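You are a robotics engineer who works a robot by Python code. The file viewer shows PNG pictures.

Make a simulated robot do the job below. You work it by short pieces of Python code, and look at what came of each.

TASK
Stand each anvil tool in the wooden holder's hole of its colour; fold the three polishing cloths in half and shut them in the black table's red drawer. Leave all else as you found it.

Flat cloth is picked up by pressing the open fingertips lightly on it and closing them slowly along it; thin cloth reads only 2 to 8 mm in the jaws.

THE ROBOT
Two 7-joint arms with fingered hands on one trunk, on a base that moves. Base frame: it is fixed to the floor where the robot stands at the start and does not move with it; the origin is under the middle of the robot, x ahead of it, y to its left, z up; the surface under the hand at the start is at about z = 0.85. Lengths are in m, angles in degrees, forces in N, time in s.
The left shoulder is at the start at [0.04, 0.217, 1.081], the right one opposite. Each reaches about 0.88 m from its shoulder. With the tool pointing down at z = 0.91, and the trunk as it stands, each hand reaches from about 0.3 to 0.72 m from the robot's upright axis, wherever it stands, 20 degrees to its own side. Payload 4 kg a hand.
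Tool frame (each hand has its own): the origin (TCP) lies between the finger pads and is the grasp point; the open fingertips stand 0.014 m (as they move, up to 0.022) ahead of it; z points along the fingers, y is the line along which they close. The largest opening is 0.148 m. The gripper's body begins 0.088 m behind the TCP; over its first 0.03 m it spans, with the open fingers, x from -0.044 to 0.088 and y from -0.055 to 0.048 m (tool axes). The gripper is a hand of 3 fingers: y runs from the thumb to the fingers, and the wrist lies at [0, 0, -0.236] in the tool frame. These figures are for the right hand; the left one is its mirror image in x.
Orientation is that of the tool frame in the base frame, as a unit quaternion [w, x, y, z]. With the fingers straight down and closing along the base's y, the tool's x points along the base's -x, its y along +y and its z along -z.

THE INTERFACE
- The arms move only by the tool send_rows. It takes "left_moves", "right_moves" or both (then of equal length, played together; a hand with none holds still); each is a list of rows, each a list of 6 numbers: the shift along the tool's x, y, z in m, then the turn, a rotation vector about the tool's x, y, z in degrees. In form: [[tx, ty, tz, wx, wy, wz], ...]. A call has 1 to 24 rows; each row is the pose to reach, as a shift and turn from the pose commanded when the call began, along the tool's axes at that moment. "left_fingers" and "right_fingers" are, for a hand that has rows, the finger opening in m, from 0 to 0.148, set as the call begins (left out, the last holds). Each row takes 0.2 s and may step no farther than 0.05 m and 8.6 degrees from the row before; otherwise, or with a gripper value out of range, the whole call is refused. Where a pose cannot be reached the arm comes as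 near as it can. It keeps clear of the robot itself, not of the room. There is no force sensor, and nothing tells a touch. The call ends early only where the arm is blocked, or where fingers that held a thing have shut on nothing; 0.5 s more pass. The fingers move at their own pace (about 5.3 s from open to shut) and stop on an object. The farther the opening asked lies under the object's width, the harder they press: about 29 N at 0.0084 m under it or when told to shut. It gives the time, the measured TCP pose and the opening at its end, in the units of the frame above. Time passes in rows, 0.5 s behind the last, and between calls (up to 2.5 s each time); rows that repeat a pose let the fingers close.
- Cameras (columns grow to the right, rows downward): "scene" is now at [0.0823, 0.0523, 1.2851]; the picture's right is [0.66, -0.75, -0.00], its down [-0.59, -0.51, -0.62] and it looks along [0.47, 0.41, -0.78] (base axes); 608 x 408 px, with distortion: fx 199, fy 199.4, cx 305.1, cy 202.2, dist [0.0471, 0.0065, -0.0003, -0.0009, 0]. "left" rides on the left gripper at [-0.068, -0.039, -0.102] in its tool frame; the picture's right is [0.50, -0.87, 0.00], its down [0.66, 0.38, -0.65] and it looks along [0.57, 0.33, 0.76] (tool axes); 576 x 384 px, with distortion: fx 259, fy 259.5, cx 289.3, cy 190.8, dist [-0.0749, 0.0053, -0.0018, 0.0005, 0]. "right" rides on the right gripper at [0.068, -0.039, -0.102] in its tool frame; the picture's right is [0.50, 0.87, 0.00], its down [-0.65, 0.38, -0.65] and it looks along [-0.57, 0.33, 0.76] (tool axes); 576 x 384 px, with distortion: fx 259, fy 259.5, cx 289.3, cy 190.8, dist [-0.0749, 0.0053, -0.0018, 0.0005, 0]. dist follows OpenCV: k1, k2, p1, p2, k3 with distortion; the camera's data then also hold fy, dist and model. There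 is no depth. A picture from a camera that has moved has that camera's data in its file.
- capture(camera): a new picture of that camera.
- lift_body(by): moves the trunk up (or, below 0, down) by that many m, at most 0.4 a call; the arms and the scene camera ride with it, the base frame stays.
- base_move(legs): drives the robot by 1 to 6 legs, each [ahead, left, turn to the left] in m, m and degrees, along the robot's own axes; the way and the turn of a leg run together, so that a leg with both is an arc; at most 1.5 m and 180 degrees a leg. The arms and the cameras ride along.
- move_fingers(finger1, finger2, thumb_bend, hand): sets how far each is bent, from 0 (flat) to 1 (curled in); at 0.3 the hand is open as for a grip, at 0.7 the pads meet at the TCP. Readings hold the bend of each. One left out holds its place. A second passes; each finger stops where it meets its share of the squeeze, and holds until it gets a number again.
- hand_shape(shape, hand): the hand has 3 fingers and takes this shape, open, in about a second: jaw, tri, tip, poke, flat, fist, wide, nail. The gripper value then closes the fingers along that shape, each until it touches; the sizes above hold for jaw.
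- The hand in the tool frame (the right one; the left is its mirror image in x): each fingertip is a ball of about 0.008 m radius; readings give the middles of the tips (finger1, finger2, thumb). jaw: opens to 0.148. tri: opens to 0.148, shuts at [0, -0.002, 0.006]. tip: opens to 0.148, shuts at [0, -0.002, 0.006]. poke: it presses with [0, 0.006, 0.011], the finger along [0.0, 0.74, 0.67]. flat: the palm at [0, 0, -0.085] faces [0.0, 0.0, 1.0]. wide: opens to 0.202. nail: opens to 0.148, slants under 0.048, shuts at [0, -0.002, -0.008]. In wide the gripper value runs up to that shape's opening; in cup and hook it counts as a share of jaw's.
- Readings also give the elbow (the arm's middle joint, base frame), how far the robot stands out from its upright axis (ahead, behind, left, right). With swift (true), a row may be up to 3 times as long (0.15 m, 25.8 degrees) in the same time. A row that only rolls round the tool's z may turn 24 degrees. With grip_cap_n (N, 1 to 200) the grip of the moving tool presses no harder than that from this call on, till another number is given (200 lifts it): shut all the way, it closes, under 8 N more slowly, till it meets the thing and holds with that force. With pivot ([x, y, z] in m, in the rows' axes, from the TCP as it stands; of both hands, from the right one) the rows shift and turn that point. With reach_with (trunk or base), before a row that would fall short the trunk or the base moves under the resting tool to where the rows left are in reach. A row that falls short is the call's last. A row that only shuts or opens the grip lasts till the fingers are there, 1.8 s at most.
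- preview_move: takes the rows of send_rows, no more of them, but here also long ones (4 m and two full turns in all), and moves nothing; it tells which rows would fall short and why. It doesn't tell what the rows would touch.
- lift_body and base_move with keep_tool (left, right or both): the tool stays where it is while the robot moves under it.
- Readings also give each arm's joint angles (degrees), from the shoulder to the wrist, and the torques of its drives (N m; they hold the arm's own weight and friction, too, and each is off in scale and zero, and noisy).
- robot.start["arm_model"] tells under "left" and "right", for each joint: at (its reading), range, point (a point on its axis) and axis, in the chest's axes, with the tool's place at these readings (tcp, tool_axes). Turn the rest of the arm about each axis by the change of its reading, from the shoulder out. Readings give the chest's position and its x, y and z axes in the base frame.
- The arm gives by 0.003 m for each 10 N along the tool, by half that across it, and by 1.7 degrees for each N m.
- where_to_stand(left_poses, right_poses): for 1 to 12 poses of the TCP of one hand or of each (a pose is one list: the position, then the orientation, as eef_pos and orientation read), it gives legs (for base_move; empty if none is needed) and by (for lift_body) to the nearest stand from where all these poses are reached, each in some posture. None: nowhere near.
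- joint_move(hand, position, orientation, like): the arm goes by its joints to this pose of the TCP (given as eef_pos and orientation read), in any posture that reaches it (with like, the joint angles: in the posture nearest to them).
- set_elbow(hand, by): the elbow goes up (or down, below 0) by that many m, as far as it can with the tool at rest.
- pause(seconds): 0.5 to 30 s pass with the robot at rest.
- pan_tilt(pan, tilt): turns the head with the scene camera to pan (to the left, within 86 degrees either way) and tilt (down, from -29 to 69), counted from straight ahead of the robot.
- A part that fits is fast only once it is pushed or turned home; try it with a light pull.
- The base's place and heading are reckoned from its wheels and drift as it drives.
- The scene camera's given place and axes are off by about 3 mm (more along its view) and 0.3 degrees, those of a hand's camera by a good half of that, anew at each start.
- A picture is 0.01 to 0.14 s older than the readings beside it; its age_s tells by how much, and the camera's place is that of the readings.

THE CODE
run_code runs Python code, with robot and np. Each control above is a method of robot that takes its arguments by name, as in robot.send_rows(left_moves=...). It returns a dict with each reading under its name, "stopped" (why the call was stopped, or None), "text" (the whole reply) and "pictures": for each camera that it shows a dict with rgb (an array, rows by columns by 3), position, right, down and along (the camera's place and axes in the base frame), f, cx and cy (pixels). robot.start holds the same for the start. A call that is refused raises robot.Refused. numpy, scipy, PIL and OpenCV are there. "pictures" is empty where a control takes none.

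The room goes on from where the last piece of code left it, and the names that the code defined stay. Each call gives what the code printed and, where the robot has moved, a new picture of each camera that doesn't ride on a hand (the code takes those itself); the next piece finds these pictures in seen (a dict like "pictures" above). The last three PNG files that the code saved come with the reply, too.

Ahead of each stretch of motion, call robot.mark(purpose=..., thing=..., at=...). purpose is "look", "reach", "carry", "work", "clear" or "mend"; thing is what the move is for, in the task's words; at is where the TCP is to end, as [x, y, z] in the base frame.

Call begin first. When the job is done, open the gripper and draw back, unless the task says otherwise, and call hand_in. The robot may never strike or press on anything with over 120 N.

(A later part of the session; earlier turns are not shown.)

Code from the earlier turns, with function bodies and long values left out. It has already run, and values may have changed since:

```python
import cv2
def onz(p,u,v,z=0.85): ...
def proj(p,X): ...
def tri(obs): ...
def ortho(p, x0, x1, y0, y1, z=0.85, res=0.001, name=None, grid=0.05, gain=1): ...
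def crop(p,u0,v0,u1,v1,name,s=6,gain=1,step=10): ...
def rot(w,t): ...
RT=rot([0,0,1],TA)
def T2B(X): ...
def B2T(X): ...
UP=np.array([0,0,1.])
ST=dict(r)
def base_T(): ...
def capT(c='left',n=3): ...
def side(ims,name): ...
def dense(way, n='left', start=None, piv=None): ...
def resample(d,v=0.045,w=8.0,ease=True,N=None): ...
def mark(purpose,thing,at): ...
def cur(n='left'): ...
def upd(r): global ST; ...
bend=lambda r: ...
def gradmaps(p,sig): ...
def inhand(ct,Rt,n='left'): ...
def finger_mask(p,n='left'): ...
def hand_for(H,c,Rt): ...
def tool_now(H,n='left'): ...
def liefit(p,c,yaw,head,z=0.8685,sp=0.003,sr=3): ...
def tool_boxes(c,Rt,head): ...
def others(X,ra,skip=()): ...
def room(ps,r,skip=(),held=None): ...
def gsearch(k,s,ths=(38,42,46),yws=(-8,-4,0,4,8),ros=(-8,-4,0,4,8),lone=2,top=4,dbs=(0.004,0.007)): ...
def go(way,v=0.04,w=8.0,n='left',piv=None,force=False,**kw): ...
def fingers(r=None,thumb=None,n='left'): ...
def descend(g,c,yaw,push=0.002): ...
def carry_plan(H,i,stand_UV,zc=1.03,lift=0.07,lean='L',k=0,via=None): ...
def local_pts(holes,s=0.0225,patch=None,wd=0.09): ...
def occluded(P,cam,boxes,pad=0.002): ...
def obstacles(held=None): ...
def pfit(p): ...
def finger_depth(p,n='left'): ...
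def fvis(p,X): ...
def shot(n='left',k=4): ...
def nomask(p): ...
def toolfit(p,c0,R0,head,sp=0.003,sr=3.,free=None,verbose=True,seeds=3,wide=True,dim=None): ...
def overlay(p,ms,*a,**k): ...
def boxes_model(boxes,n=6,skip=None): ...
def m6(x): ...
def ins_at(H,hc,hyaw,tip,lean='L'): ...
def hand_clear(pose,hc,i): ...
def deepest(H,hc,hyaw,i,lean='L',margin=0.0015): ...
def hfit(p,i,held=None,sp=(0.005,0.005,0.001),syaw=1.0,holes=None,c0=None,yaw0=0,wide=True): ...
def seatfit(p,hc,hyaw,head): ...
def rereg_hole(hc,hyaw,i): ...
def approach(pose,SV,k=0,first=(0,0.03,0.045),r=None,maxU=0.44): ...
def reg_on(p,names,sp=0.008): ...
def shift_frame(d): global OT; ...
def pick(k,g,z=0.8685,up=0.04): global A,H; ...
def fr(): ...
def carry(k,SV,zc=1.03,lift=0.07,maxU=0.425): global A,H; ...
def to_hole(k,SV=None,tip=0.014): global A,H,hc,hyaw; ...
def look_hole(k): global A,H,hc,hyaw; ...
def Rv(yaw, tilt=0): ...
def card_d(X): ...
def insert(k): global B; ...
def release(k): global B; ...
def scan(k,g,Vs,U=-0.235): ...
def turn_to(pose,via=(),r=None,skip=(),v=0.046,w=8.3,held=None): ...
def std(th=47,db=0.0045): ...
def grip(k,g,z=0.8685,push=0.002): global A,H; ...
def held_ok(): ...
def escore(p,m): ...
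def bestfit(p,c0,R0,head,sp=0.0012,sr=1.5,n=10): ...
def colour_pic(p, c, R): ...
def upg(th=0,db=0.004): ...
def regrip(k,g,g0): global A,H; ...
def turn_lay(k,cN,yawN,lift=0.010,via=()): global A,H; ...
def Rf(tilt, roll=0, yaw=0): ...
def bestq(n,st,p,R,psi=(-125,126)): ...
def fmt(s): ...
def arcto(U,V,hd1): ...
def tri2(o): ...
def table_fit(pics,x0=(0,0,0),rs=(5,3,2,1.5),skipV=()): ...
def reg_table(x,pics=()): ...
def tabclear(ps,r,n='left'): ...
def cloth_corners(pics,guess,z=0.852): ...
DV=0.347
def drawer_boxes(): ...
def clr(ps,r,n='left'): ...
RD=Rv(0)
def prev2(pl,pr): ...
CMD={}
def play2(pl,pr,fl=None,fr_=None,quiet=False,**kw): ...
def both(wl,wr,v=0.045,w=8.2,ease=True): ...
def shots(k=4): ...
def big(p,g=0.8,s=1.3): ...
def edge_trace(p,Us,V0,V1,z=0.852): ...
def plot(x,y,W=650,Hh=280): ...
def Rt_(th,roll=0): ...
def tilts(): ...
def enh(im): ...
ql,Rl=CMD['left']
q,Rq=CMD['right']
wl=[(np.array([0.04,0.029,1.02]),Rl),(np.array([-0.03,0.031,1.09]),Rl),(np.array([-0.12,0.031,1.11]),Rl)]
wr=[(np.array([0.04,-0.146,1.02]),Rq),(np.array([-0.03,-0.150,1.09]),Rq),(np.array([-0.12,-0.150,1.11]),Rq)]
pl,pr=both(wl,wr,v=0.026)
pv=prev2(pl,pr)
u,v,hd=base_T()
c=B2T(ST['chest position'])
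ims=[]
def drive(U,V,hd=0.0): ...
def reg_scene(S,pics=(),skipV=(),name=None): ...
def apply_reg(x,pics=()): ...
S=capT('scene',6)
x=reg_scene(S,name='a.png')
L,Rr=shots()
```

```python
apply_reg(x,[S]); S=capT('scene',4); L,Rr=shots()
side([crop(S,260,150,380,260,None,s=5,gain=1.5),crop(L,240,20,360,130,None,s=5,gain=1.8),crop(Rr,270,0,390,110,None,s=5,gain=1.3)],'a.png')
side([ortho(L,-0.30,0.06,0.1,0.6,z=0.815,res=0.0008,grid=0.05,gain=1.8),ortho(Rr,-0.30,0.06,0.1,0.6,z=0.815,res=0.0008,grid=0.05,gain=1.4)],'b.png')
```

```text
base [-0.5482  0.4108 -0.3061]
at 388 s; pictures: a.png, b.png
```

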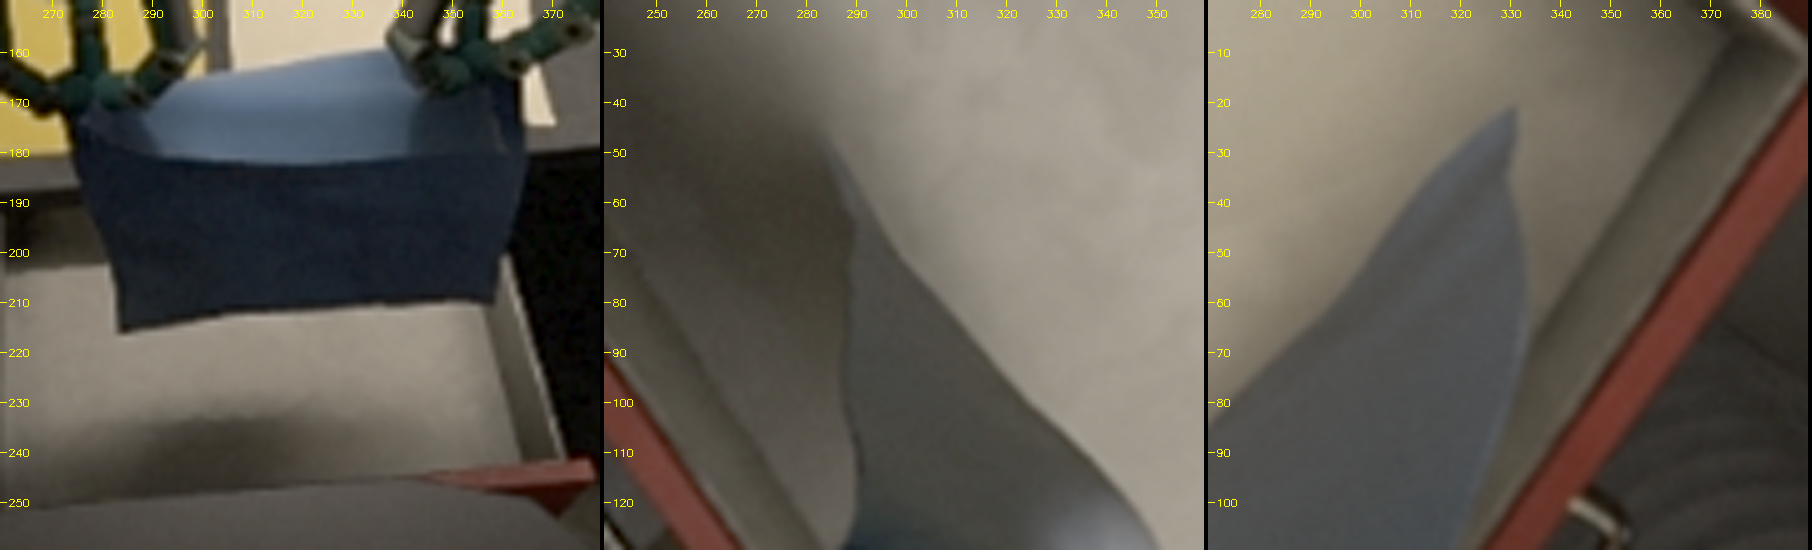

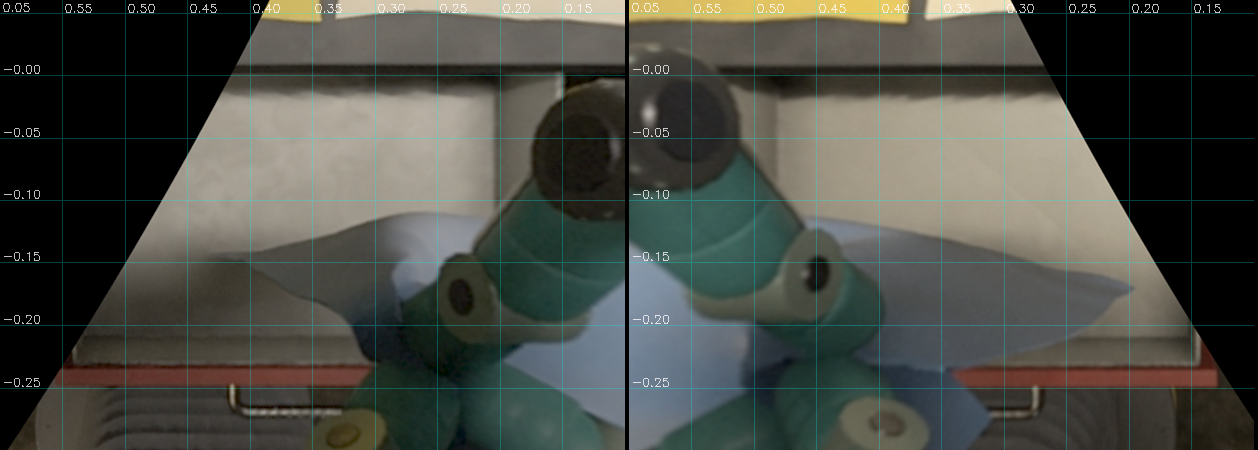

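```python
print(tri([(L,284.5,48),(S,283,216)]),tri([(Rr,331.5,20.5),(S,358.5,210)]))
DOPEN=0.254
def path2(pts,half,Vc=DV,dU=(0,0),dz=(0,0)):
    return [(np.array([U+dU[0],Vc+half,z+dz[0]]),CMD['left'][1]) for U,z in pts],[(np.array([U+dU[1],Vc-half,z+dz[1]]),CMD['right'][1]) for U,z in pts]
pts=[(-0.195,1.03),(-0.197,1.005),(-0.175,0.98),(-0.06,0.862)]
wl,wr=path2(pts,0.0915)
a,b=both(wl[:1],wr[:1],v=0.025); 
dl,dr=dense(wl[1:],'left',start=wl[0]),dense(wr[1:],'right',start=wr[0]); c,d=resample(dl,v=0.016),resample(dr,v=0.016); d=resample(dr,N=len(c))
pl,pr=a+c,b+d; pv=prev2(pl,pr); print(len(pl),pv,clr(pl,0.01),clr(pr,0.01,'right'))
```

```text
(array([-0.13738274,  0.44235261,  0.87420753]), [0.0035, 0.0035]) (array([-0.15367451,  0.19654632,  0.89498005]), [0.005, 0.005])
20 every row is in reach {'panel': 140, 'wallL': 98, 'wallR': 261, 'floor': 110, 'table': 30, 'card': 616} {'panel': 140, 'wallL': 261, 'wallR': 97, 'floor': 110, 'table': 30, 'card': 396}
at 388 s; pictures: scene
```

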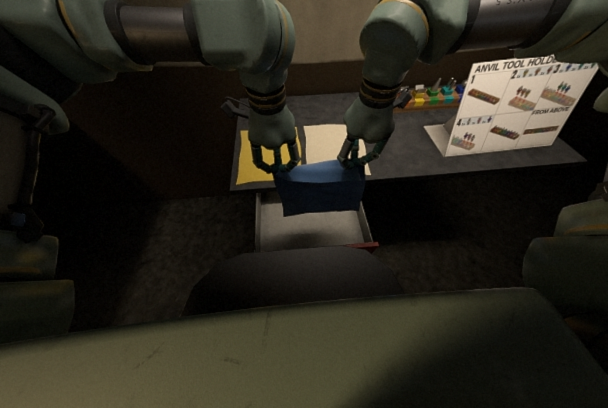

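```python
VC=0.358
pts=[(-0.195,1.015),(-0.197,0.985),(-0.178,0.96),(-0.065,0.845)]
wl,wr=path2(pts,0.0915,VC)
a,b=both(wl[:1],wr[:1],v=0.025)
dl,dr=dense(wl[1:],'left',start=wl[0]),dense(wr[1:],'right',start=wr[0]); c=resample(dl,v=0.016); d=resample(dr,N=len(c))
pl,pr=a+c,b+d; pv=prev2(pl,pr); print(len(pl),pv,clr(pl,0.01),clr(pr,0.01,'right'))
if pv.startswith('every'):
    mark('work','blue polishing cloth',[-0.14,VC+0.09,0.76])
    r=play2(pl,pr)
    L,Rr=shots(); side([big(L,0.7),big(Rr,0.7)],'a.png')
    S=capT('scene',6); crop(S,230,150,400,270,'b.png',s=7,gain=1.6)
    ortho(S,-0.26,0.04,0.12,0.58,z=0.74,res=0.0005,grid=0.02,gain=1.7,name='c.png')
```

```text
21 every row is in reach {'panel': 125, 'wallL': 79, 'wallR': 266, 'floor': 93, 'table': 26, 'card': 627} {'panel': 125, 'wallL': 245, 'wallR': 98, 'floor': 93, 'table': 26, 'card': 404}
left tcp [-0.0642  0.4491  0.8446] err [ 0.8 -0.4 -0.4] 0.18 q [67, 18, -89, 90, 99, -102, -75] w 0.0137 [[-0.0065, 0.0043, 0.0014], [0.0077, 0.0048, 0.0026], [0.0003, -0.0078, 0.0032]]
right tcp [-0.0656  0.2673  0.845 ] err [-0.6  0.8  0. ] 0.18 q [79, 30, -107, 97, -126, 82, 47] w 0.0187 [[-0.0019, 0.0004, 0.003], [-0.0148, 0.0069, 0.0021], [0.0004, -0.0154, 0.0024]]
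t 392.7 chest 1.2582
at 393 s; pictures: scene, a.png, b.png, c.png
```

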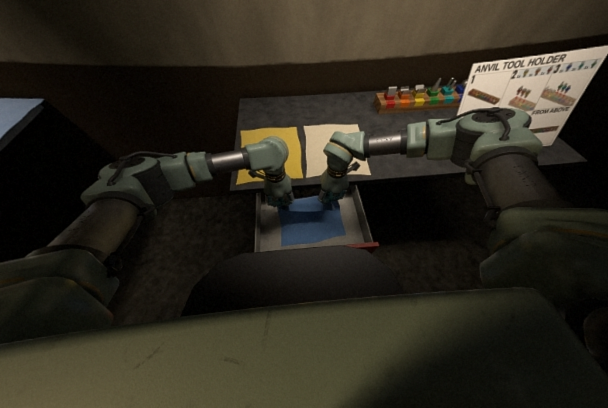

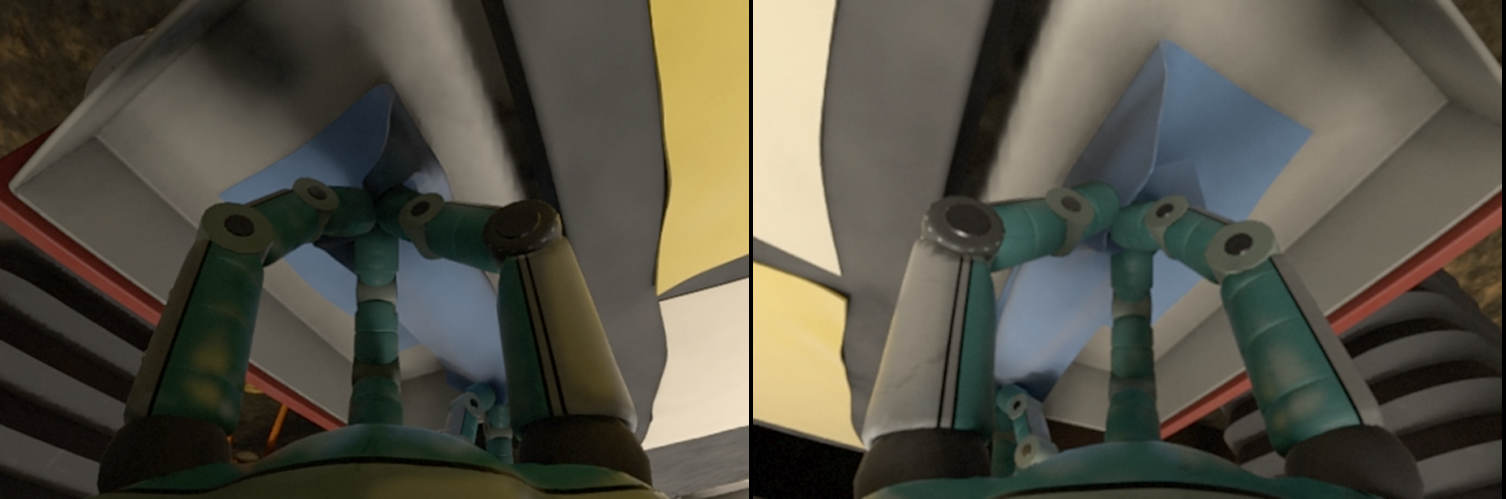

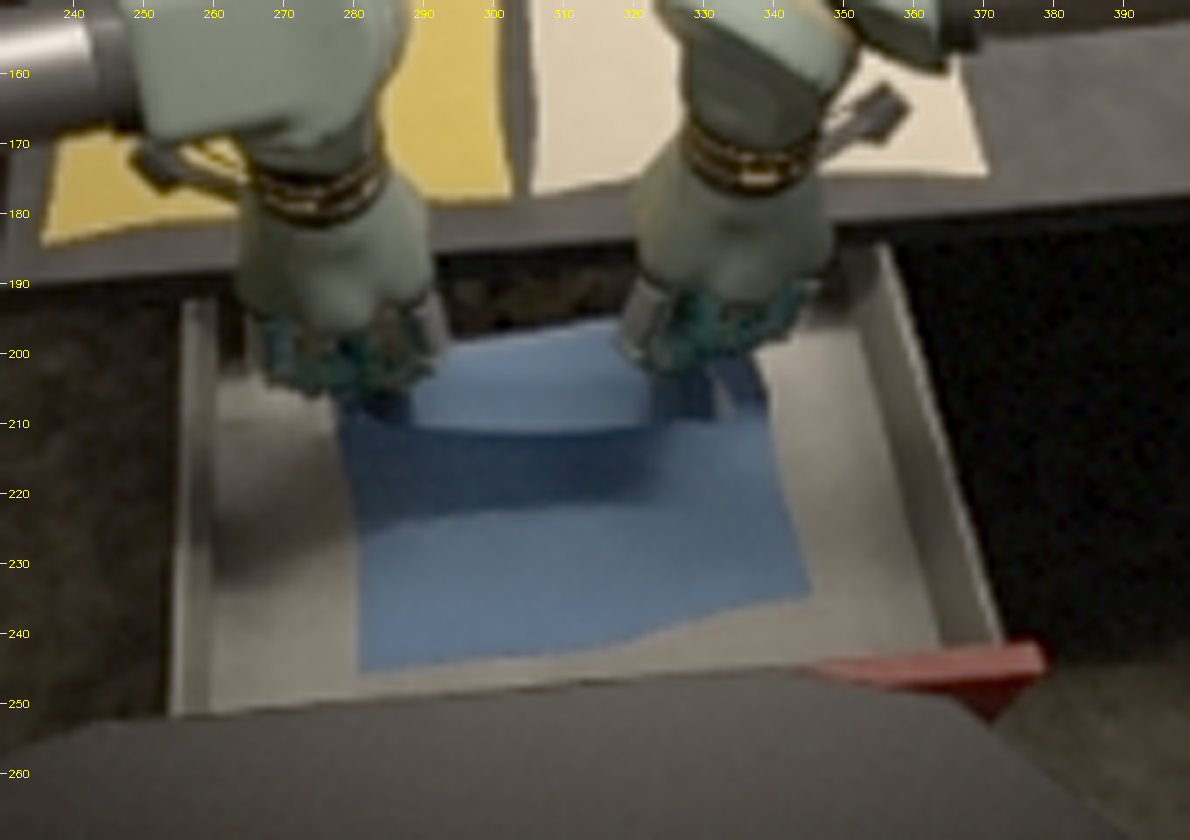

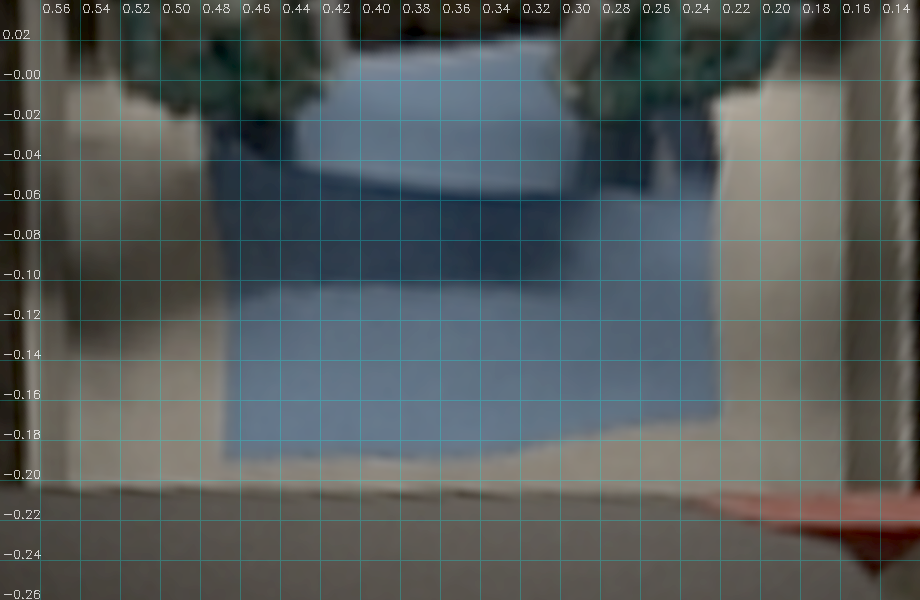

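```python
def P(p,u,v,z,right=False): return onz(p,(u-(752 if right else 0))/1.3,v/1.3,z)
FLc,FLb=P(L,222,192,0.74),P(L,388,85,0.745); FRc,FRb=P(Rr,1312,131,0.74,1),P(Rr,1163,40,0.745,1)
print(FLc,FLb,FRc,FRb)
for c_,b_,n in((FLc,FLb,'left'),(FRc,FRb,'right')):
    tip=cur(n)[0]+[0,0,-0.011]; print(n,np.linalg.norm(c_-b_),np.linalg.norm(b_-tip),np.linalg.norm(c_-b_)+np.linalg.norm(b_-tip))
print(tri([(Rr,(1194-752)/1.3,158/1.3),(S,331.7,209.3)]))
side([crop(L,160,50,380,220,None,s=3.3,gain=2),crop(Rr,240,20,460,190,None,s=3.3,gain=1.5)],'a.png')
```

```text
[-0.18473983  0.46186228  0.74      ] [-0.04587605  0.46597896  0.745     ] [-0.17002927  0.20986653  0.74      ] [-0.05841683  0.21633052  0.745     ]
left 0.13901473349574536 0.09183331003180602 0.2308480435275514
right 0.11191122291898527 0.10359659550700567 0.21550781842599093
(array([-0.08894821,  0.25675294,  0.7926373 ]), [0.0099, 0.0099])
at 393 s; pictures: a.png
```

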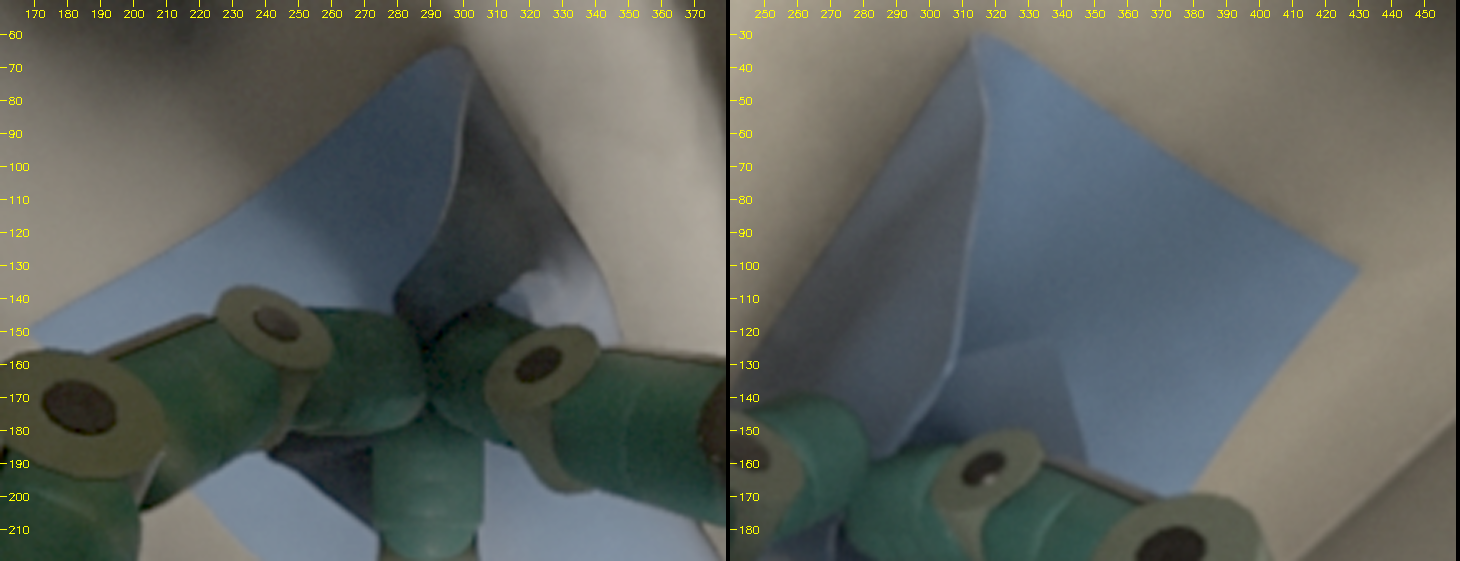

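```python
ql,Rl=CMD['left']; q,Rq=CMD['right']
Rq2=rot([0,1,0],np.radians(-14))@Rq
wl=[(np.array([-0.066,0.451,0.833]),Rl)]; wr=[(np.array([-0.058,0.262,0.815]),Rq2)]
pl,pr=both(wl,wr,v=0.012,w=5); pv=prev2(pl,pr); print(len(pl),pv,clr(pl,0.01),clr(pr,[0.002,0.016,0.016],'right'))
if pv.startswith('every') and clr(pr,[0.002,0.016,0.016],'right')['table']>5:
    r=play2(pl,pr)
    L,Rr=shots(); side([big(L,0.6),big(Rr,0.7)],'a.png')
    S=capT('scene',6); crop(S,230,150,400,270,'b.png',s=7,gain=1.6)
```

```text
4 every row is in reach {'panel': 144, 'wallL': 72, 'wallR': 264, 'floor': 81, 'table': 21, 'card': 627} {'panel': 135, 'wallL': 237, 'wallR': 83, 'floor': 62, 'table': 15, 'card': 402}
left tcp [-0.0658  0.4493  0.8329] err [ 0.2 -1.7 -0.1] 0.29 q [66, 18, -89, 89, 98, -101, -76] w 0.0137 [[-0.0065, 0.0043, 0.0014], [0.0067, 0.0045, 0.0017], [0.0003, -0.0078, 0.0032]]
right tcp [-0.0585  0.2642  0.8152] err [-0.5  2.2  0.2] 0.37 q [76, 32, -111, 104, -147, 76, 64] w 0.0187 [[-0.0019, 0.0004, 0.003], [-0.0148, 0.0069, 0.0021], [0.0004, -0.0154, 0.0024]]
t 394.1 chest 1.2583
at 395 s; pictures: scene, a.png, b.png
```

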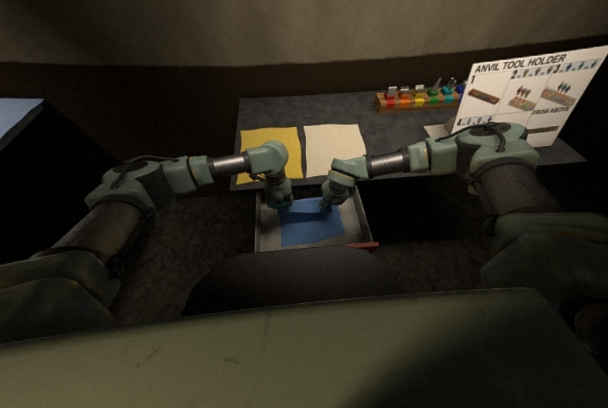

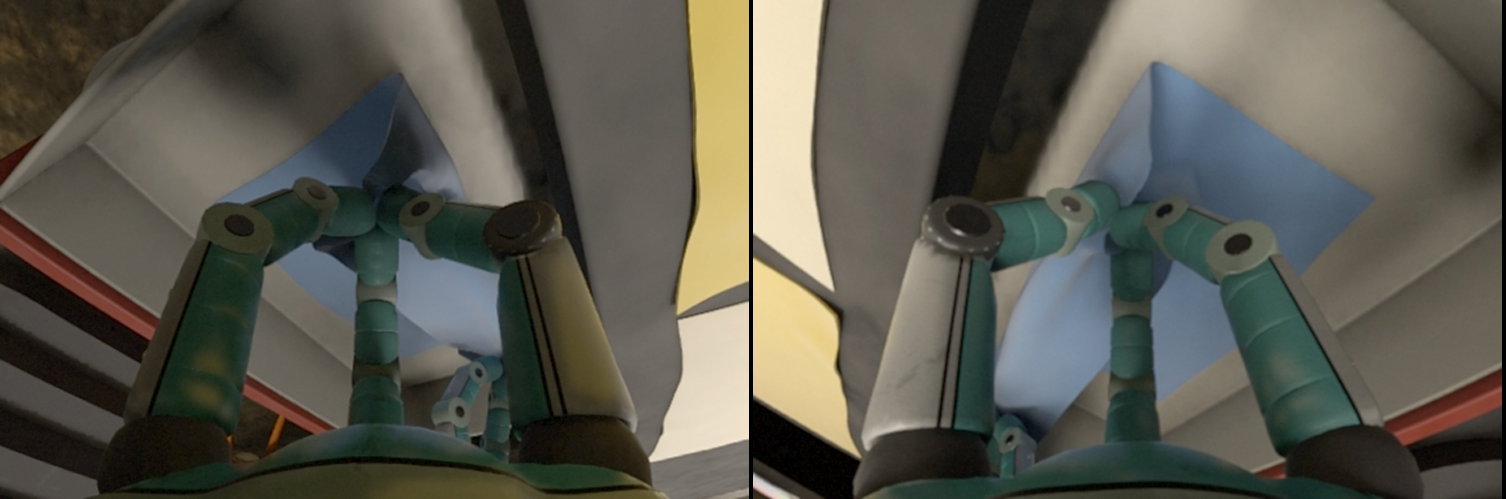

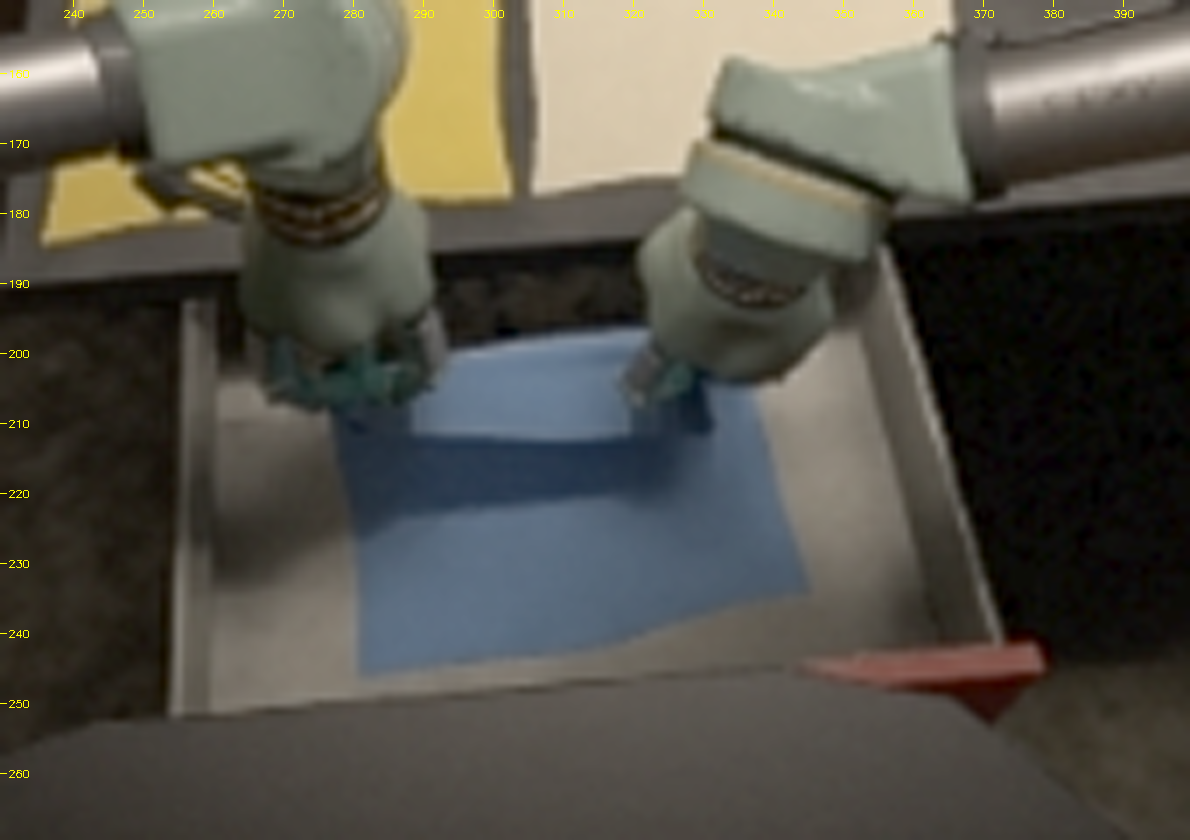

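```python
FLb=P(L,400,73,0.742); FRc,FRb=P(Rr,1372,199,0.74,1),P(Rr,1155,62,0.742,1)
print(FLc,FLb,FRc,FRb)
for c_,b_,n in((FLc,FLb,'left'),(FRc,FRb,'right')):
    tip=cur(n)[0]+cur(n)[1][:,2]*0.011; print(n,np.linalg.norm(c_-b_),np.linalg.norm(b_-tip),np.linalg.norm(c_-b_)+np.linalg.norm(b_-tip))
```

```text
[-0.18473983  0.46186228  0.74      ] [-0.03786308  0.47066159  0.742     ] [-0.16720118  0.21178935  0.74      ] [-0.03126129  0.22169228  0.742     ]
left 0.1471536863688697 0.08685769967754077 0.23401138604641047
right 0.1363147863272393 0.08055128886500958 0.21686607519224887
at 395 s; pictures: none, as the robot has not moved
```

```python
def Rpitch(th,n): return rot([0,1,0],np.radians(th))@RD
wl=[(np.array([-0.090,0.448,0.818]),Rpitch(8,'left')),(np.array([-0.113,0.448,0.790]),Rpitch(15,'left'))]
wr=[(np.array([-0.082,0.265,0.812]),Rpitch(3,'right')),(np.array([-0.101,0.266,0.790]),Rpitch(13,'right'))]
pl,pr=both(wl,wr,v=0.014,w=6); pv=prev2(pl,pr); print(len(pl),pv,clr(pl,0.01),clr(pr,[0.002,0.016,0.016],'right'))
if pv.startswith('every') and clr(pr,[0.002,0.016,0.016],'right')['table']>4:
    r=play2(pl,pr)
    L,Rr=shots(); side([big(L,0.6),big(Rr,0.7)],'a.png')
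    S=capT('scene',6); crop(S,230,150,400,270,'b.png',s=7,gain=1.6)
```

```text
6 every row is in reach {'panel': 99, 'wallL': 57, 'wallR': 255, 'floor': 36, 'table': 21, 'card': 628} {'panel': 107, 'wallL': 231, 'wallR': 75, 'floor': 35, 'table': 15, 'card': 398}
left tcp [-0.1123  0.4474  0.79  ] err [ 0.7 -0.6  0. ] 0.08 q [62, 15, -89, 79, 109, -102, -83] w 0.0133 [[-0.0065, 0.0043, 0.0014], [0.0083, 0.0043, 0.0022], [0.0003, -0.0078, 0.0032]]
right tcp [-0.1015  0.2669  0.7894] err [-0.5  0.9 -0.6] 0.26 q [74, 26, -109, 85, -115, 82, 37] w 0.0187 [[-0.0019, 0.0004, 0.003], [-0.0148, 0.0069, 0.0021], [0.0004, -0.0154, 0.0024]]
t 396.7 chest 1.2583
at 397 s; pictures: scene, a.png, b.png
```

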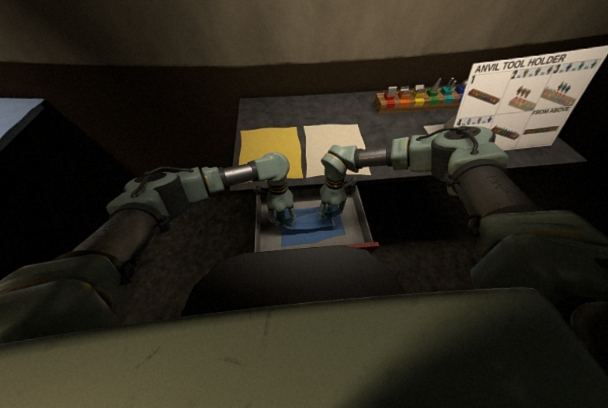

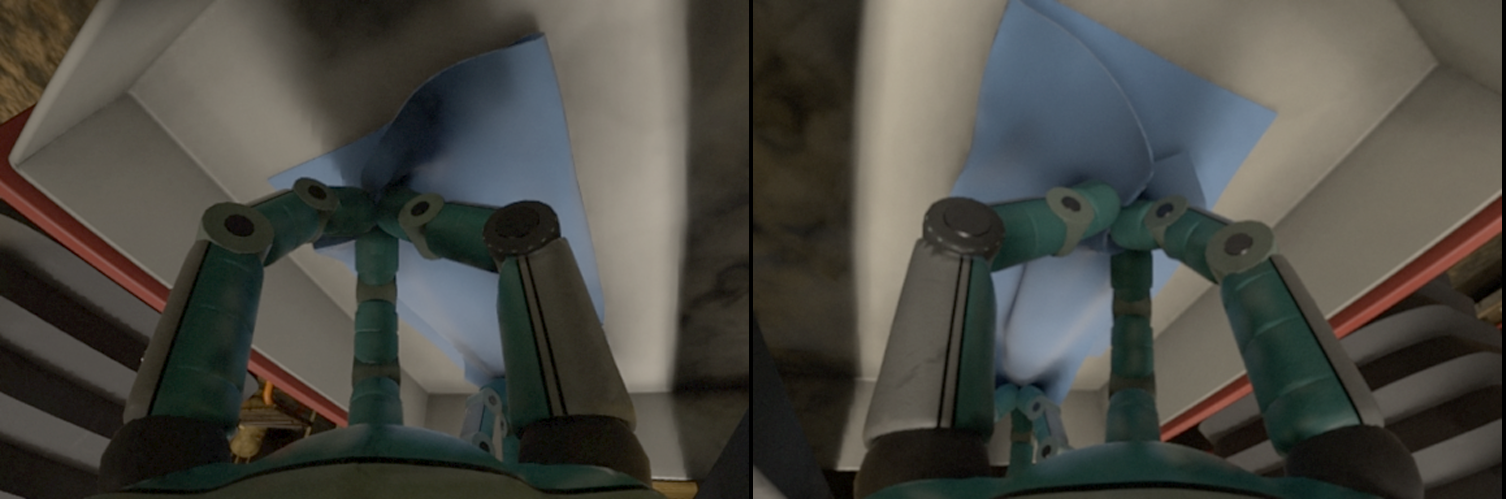

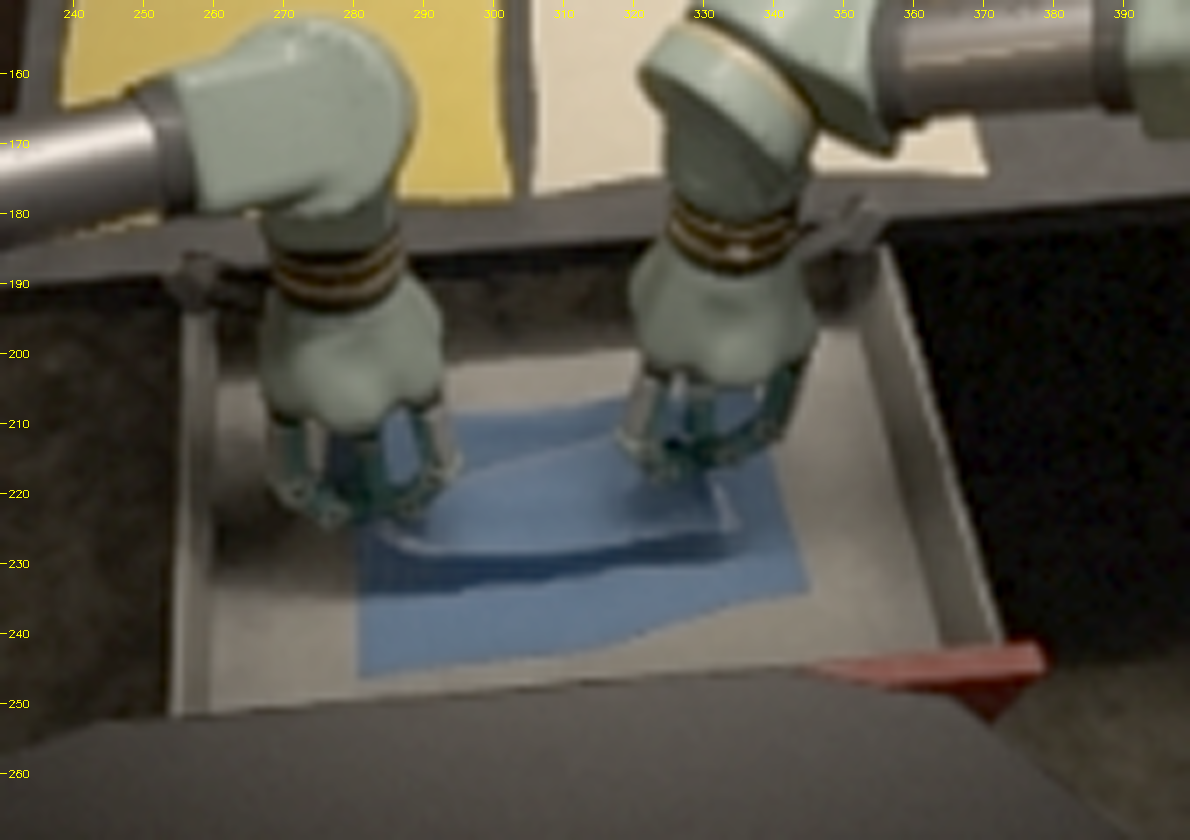

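```python
print(tri([(Rr,(1188-752)/1.3,152/1.3),(S,335,224.5)]))
wl=[(np.array([-0.128,0.448,0.778]),Rpitch(15,'left')),(np.array([-0.134,0.448,0.765]),Rpitch(15,'left'))]
wr=[(np.array([-0.114,0.266,0.778]),Rpitch(13,'right')),(np.array([-0.119,0.266,0.765]),Rpitch(13,'right'))]
pl,pr=both(wl,wr,v=0.010,w=6); pv=prev2(pl,pr); print(len(pl),pv,clr(pl,0.01),clr(pr,[0.002,0.016,0.016],'right'),clr(pl[-1:],0.03))
if pv.startswith('every'):
    r=play2(pl,pr)
    L,Rr=shots(); side([big(L,0.6),big(Rr,0.7)],'a.png')
    S=capT('scene',6); ortho(S,-0.26,0.04,0.12,0.58,z=0.745,res=0.0005,grid=0.02,gain=1.7,name='c.png')
```

```text
(array([-0.13044897,  0.24978976,  0.74870753]), [0.0056, 0.0056])
5 every row is in reach {'panel': 77, 'wallL': 41, 'wallR': 254, 'floor': 11, 'table': 40, 'card': 628} {'panel': 88, 'wallL': 230, 'wallR': 55, 'floor': 10, 'table': 34, 'card': 399} {'panel': 69, 'wallL': 40, 'wallR': 242, 'floor': 6, 'table': 49, 'card': 629}
left tcp [-0.1335  0.4476  0.7646] err [ 0.5 -0.4 -0.4] 0.15 q [58, 15, -90, 81, 105, -100, -82] w 0.0133 [[-0.0065, 0.0043, 0.0014], [0.0083, 0.0043, 0.0022], [0.0003, -0.0078, 0.0032]]
right tcp [-0.1197  0.2668  0.7648] err [-0.7  0.8 -0.2] 0.26 q [71, 26, -110, 86, -117, 79, 39] w 0.0187 [[-0.0019, 0.0004, 0.003], [-0.0148, 0.0069, 0.0021], [0.0004, -0.0154, 0.0024]]
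t 398.7 chest 1.2583
at 399 s; pictures: scene, a.png, c.png
```

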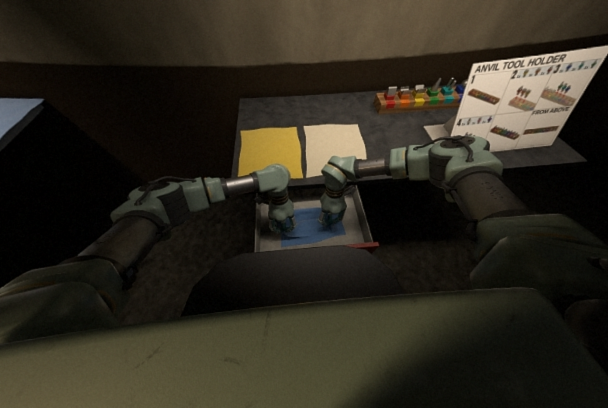

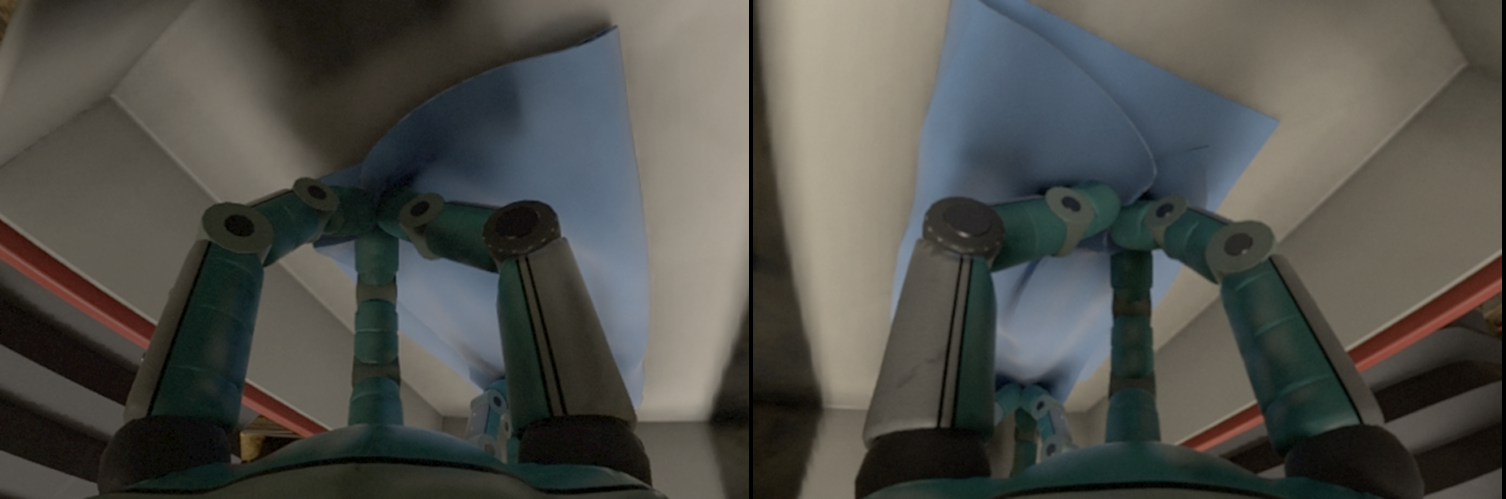

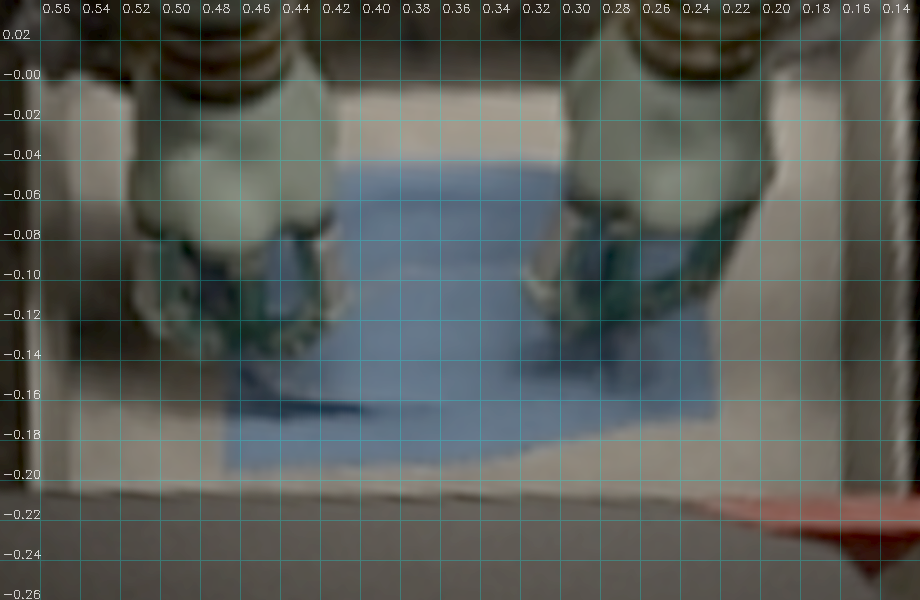

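```python
ql,Rl=CMD['left']; q,Rq=CMD['right']
mark('clear','blue polishing cloth',ql+[0,0,0.07])
pl=[(ql+[-0.002*t,0,0],Rpitch(15-11*t,'left')) for t in(0.2,0.4,0.6,0.8,1,1,1)]; pr=[(q+[-0.002*t,0,0],Rpitch(13-9*t,'right')) for t in(0.2,0.4,0.6,0.8,1,1,1)]
r=play2(pl,pr,fl=0.055,fr_=0.055)
L,Rr=shots(); side([big(L,0.6),big(Rr,0.7)],'a.png')
if not r['stopped']:
    ql,Rl=CMD['left']; q,Rq=CMD['right']; zs=(0.008,0.025,0.05,0.075)
    r=play2([(ql+[0,0,z],Rl) for z in zs],[(q+[0,0,z],Rq) for z in zs])
    L,Rr=shots(); side([big(L,0.6),big(Rr,0.7)],'b.png')
    S=capT('scene',6); ortho(S,-0.26,0.04,0.12,0.58,z=0.742,res=0.0005,grid=0.02,gain=1.7,name='c.png')
```

```text
left tcp [-0.1349  0.4472  0.7646] err [ 1.1 -0.8 -0.4] 0.05 q [57, 18, -92, 92, 91, -97, -73] w 0.0562 [[-0.0308, 0.0188, 0.0066], [0.031, 0.0179, 0.0058], [0.0004, -0.0359, 0.0056]]
right tcp [-0.1214  0.2657  0.7644] err [-0.4 -0.3 -0.6] 0.38 q [71, 29, -111, 96, -129, 76, 52] w 0.0558 [[0.0312, 0.0183, 0.006], [-0.0303, 0.0187, 0.0058], [0.0, -0.0352, 0.0066]]
t 400.4 chest 1.2583
left tcp [-0.1344  0.4469  0.8392] err [ 1.6 -1.1 -0.8] 0.05 q [66, 20, -92, 102, 102, -102, -64] w 0.0558 [[-0.0299, 0.0183, 0.0057], [0.031, 0.0179, 0.0058], [0.0004, -0.0359, 0.0056]]
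right tcp [-0.1223  0.2653  0.8395] err [-1.3 -0.7 -0.5] 0.32 q [79, 32, -109, 105, -126, 83, 53] w 0.0558 [[0.0312, 0.0183, 0.006], [-0.0303, 0.0187, 0.0058], [0.0, -0.0352, 0.0066]]
t 402.3 chest 1.2583
at 402 s; pictures: scene, a.png, b.png, c.png
```

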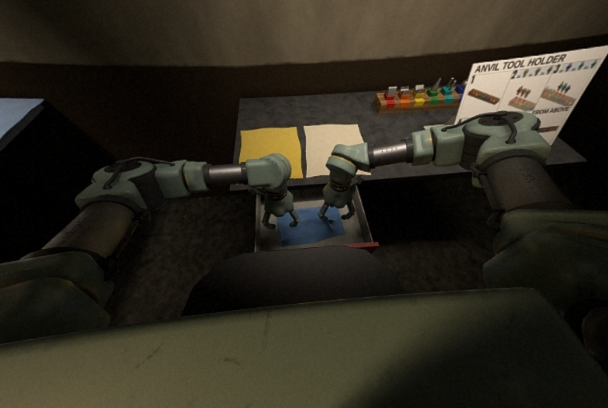

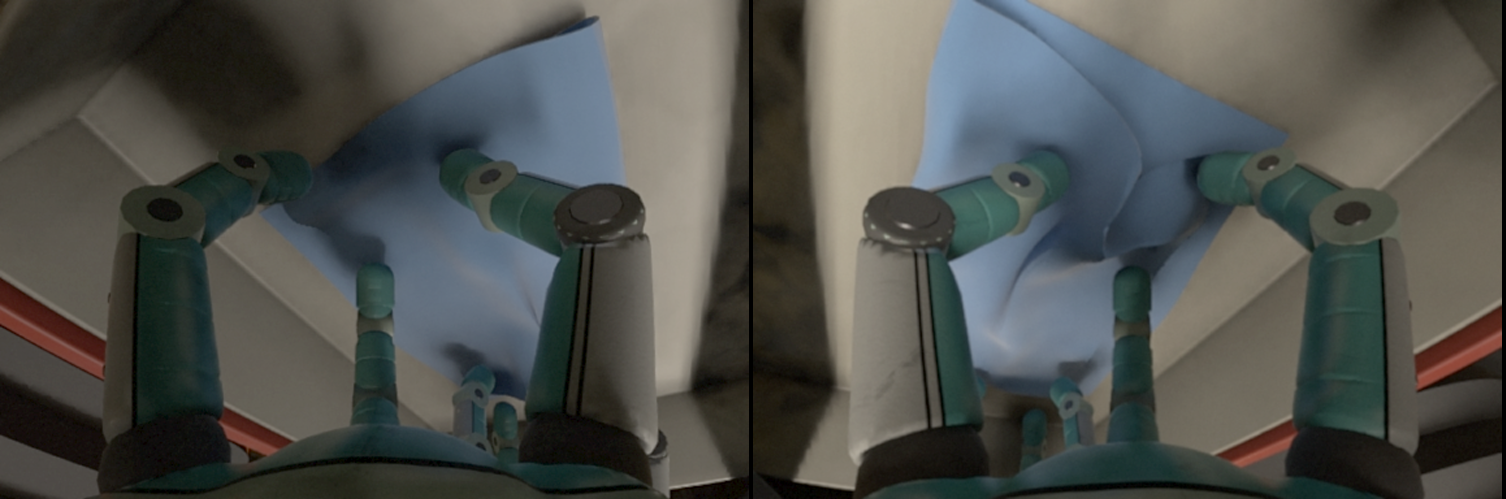

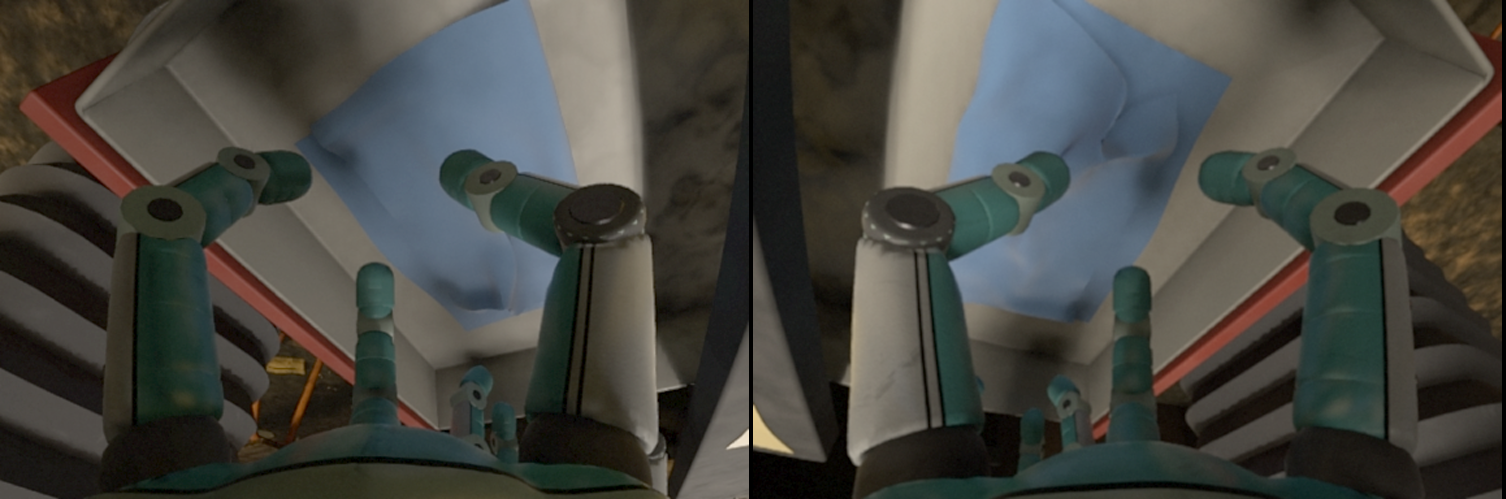

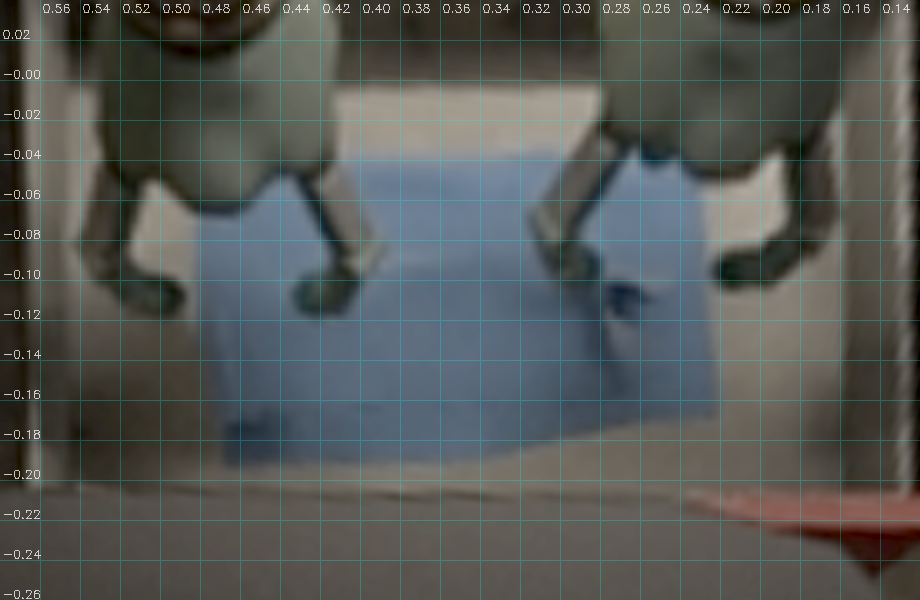

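```python
L,Rr=shots(10)
def stretch(im):
    g=im.astype(np.float32); b=cv2.GaussianBlur(g,(0,0),40); return np.clip(b*1.1+(g-b)*2.5,0,255).astype(np.uint8)
a=ortho(L,-0.22,0.0,0.33,0.51,z=0.742,res=0.0003,grid=0.02,gain=1.5); b=ortho(Rr,-0.22,0.0,0.18,0.38,z=0.742,res=0.0003,grid=0.02,gain=1.3)
side([stretch(a),stretch(b)],'a.png')
side([stretch(crop(L,210,40,390,200,None,s=4,gain=1.5)),stretch(crop(Rr,200,0,390,160,None,s=4,gain=1.2))],'b.png')
```

```text
at 402 s; pictures: a.png, b.png
```

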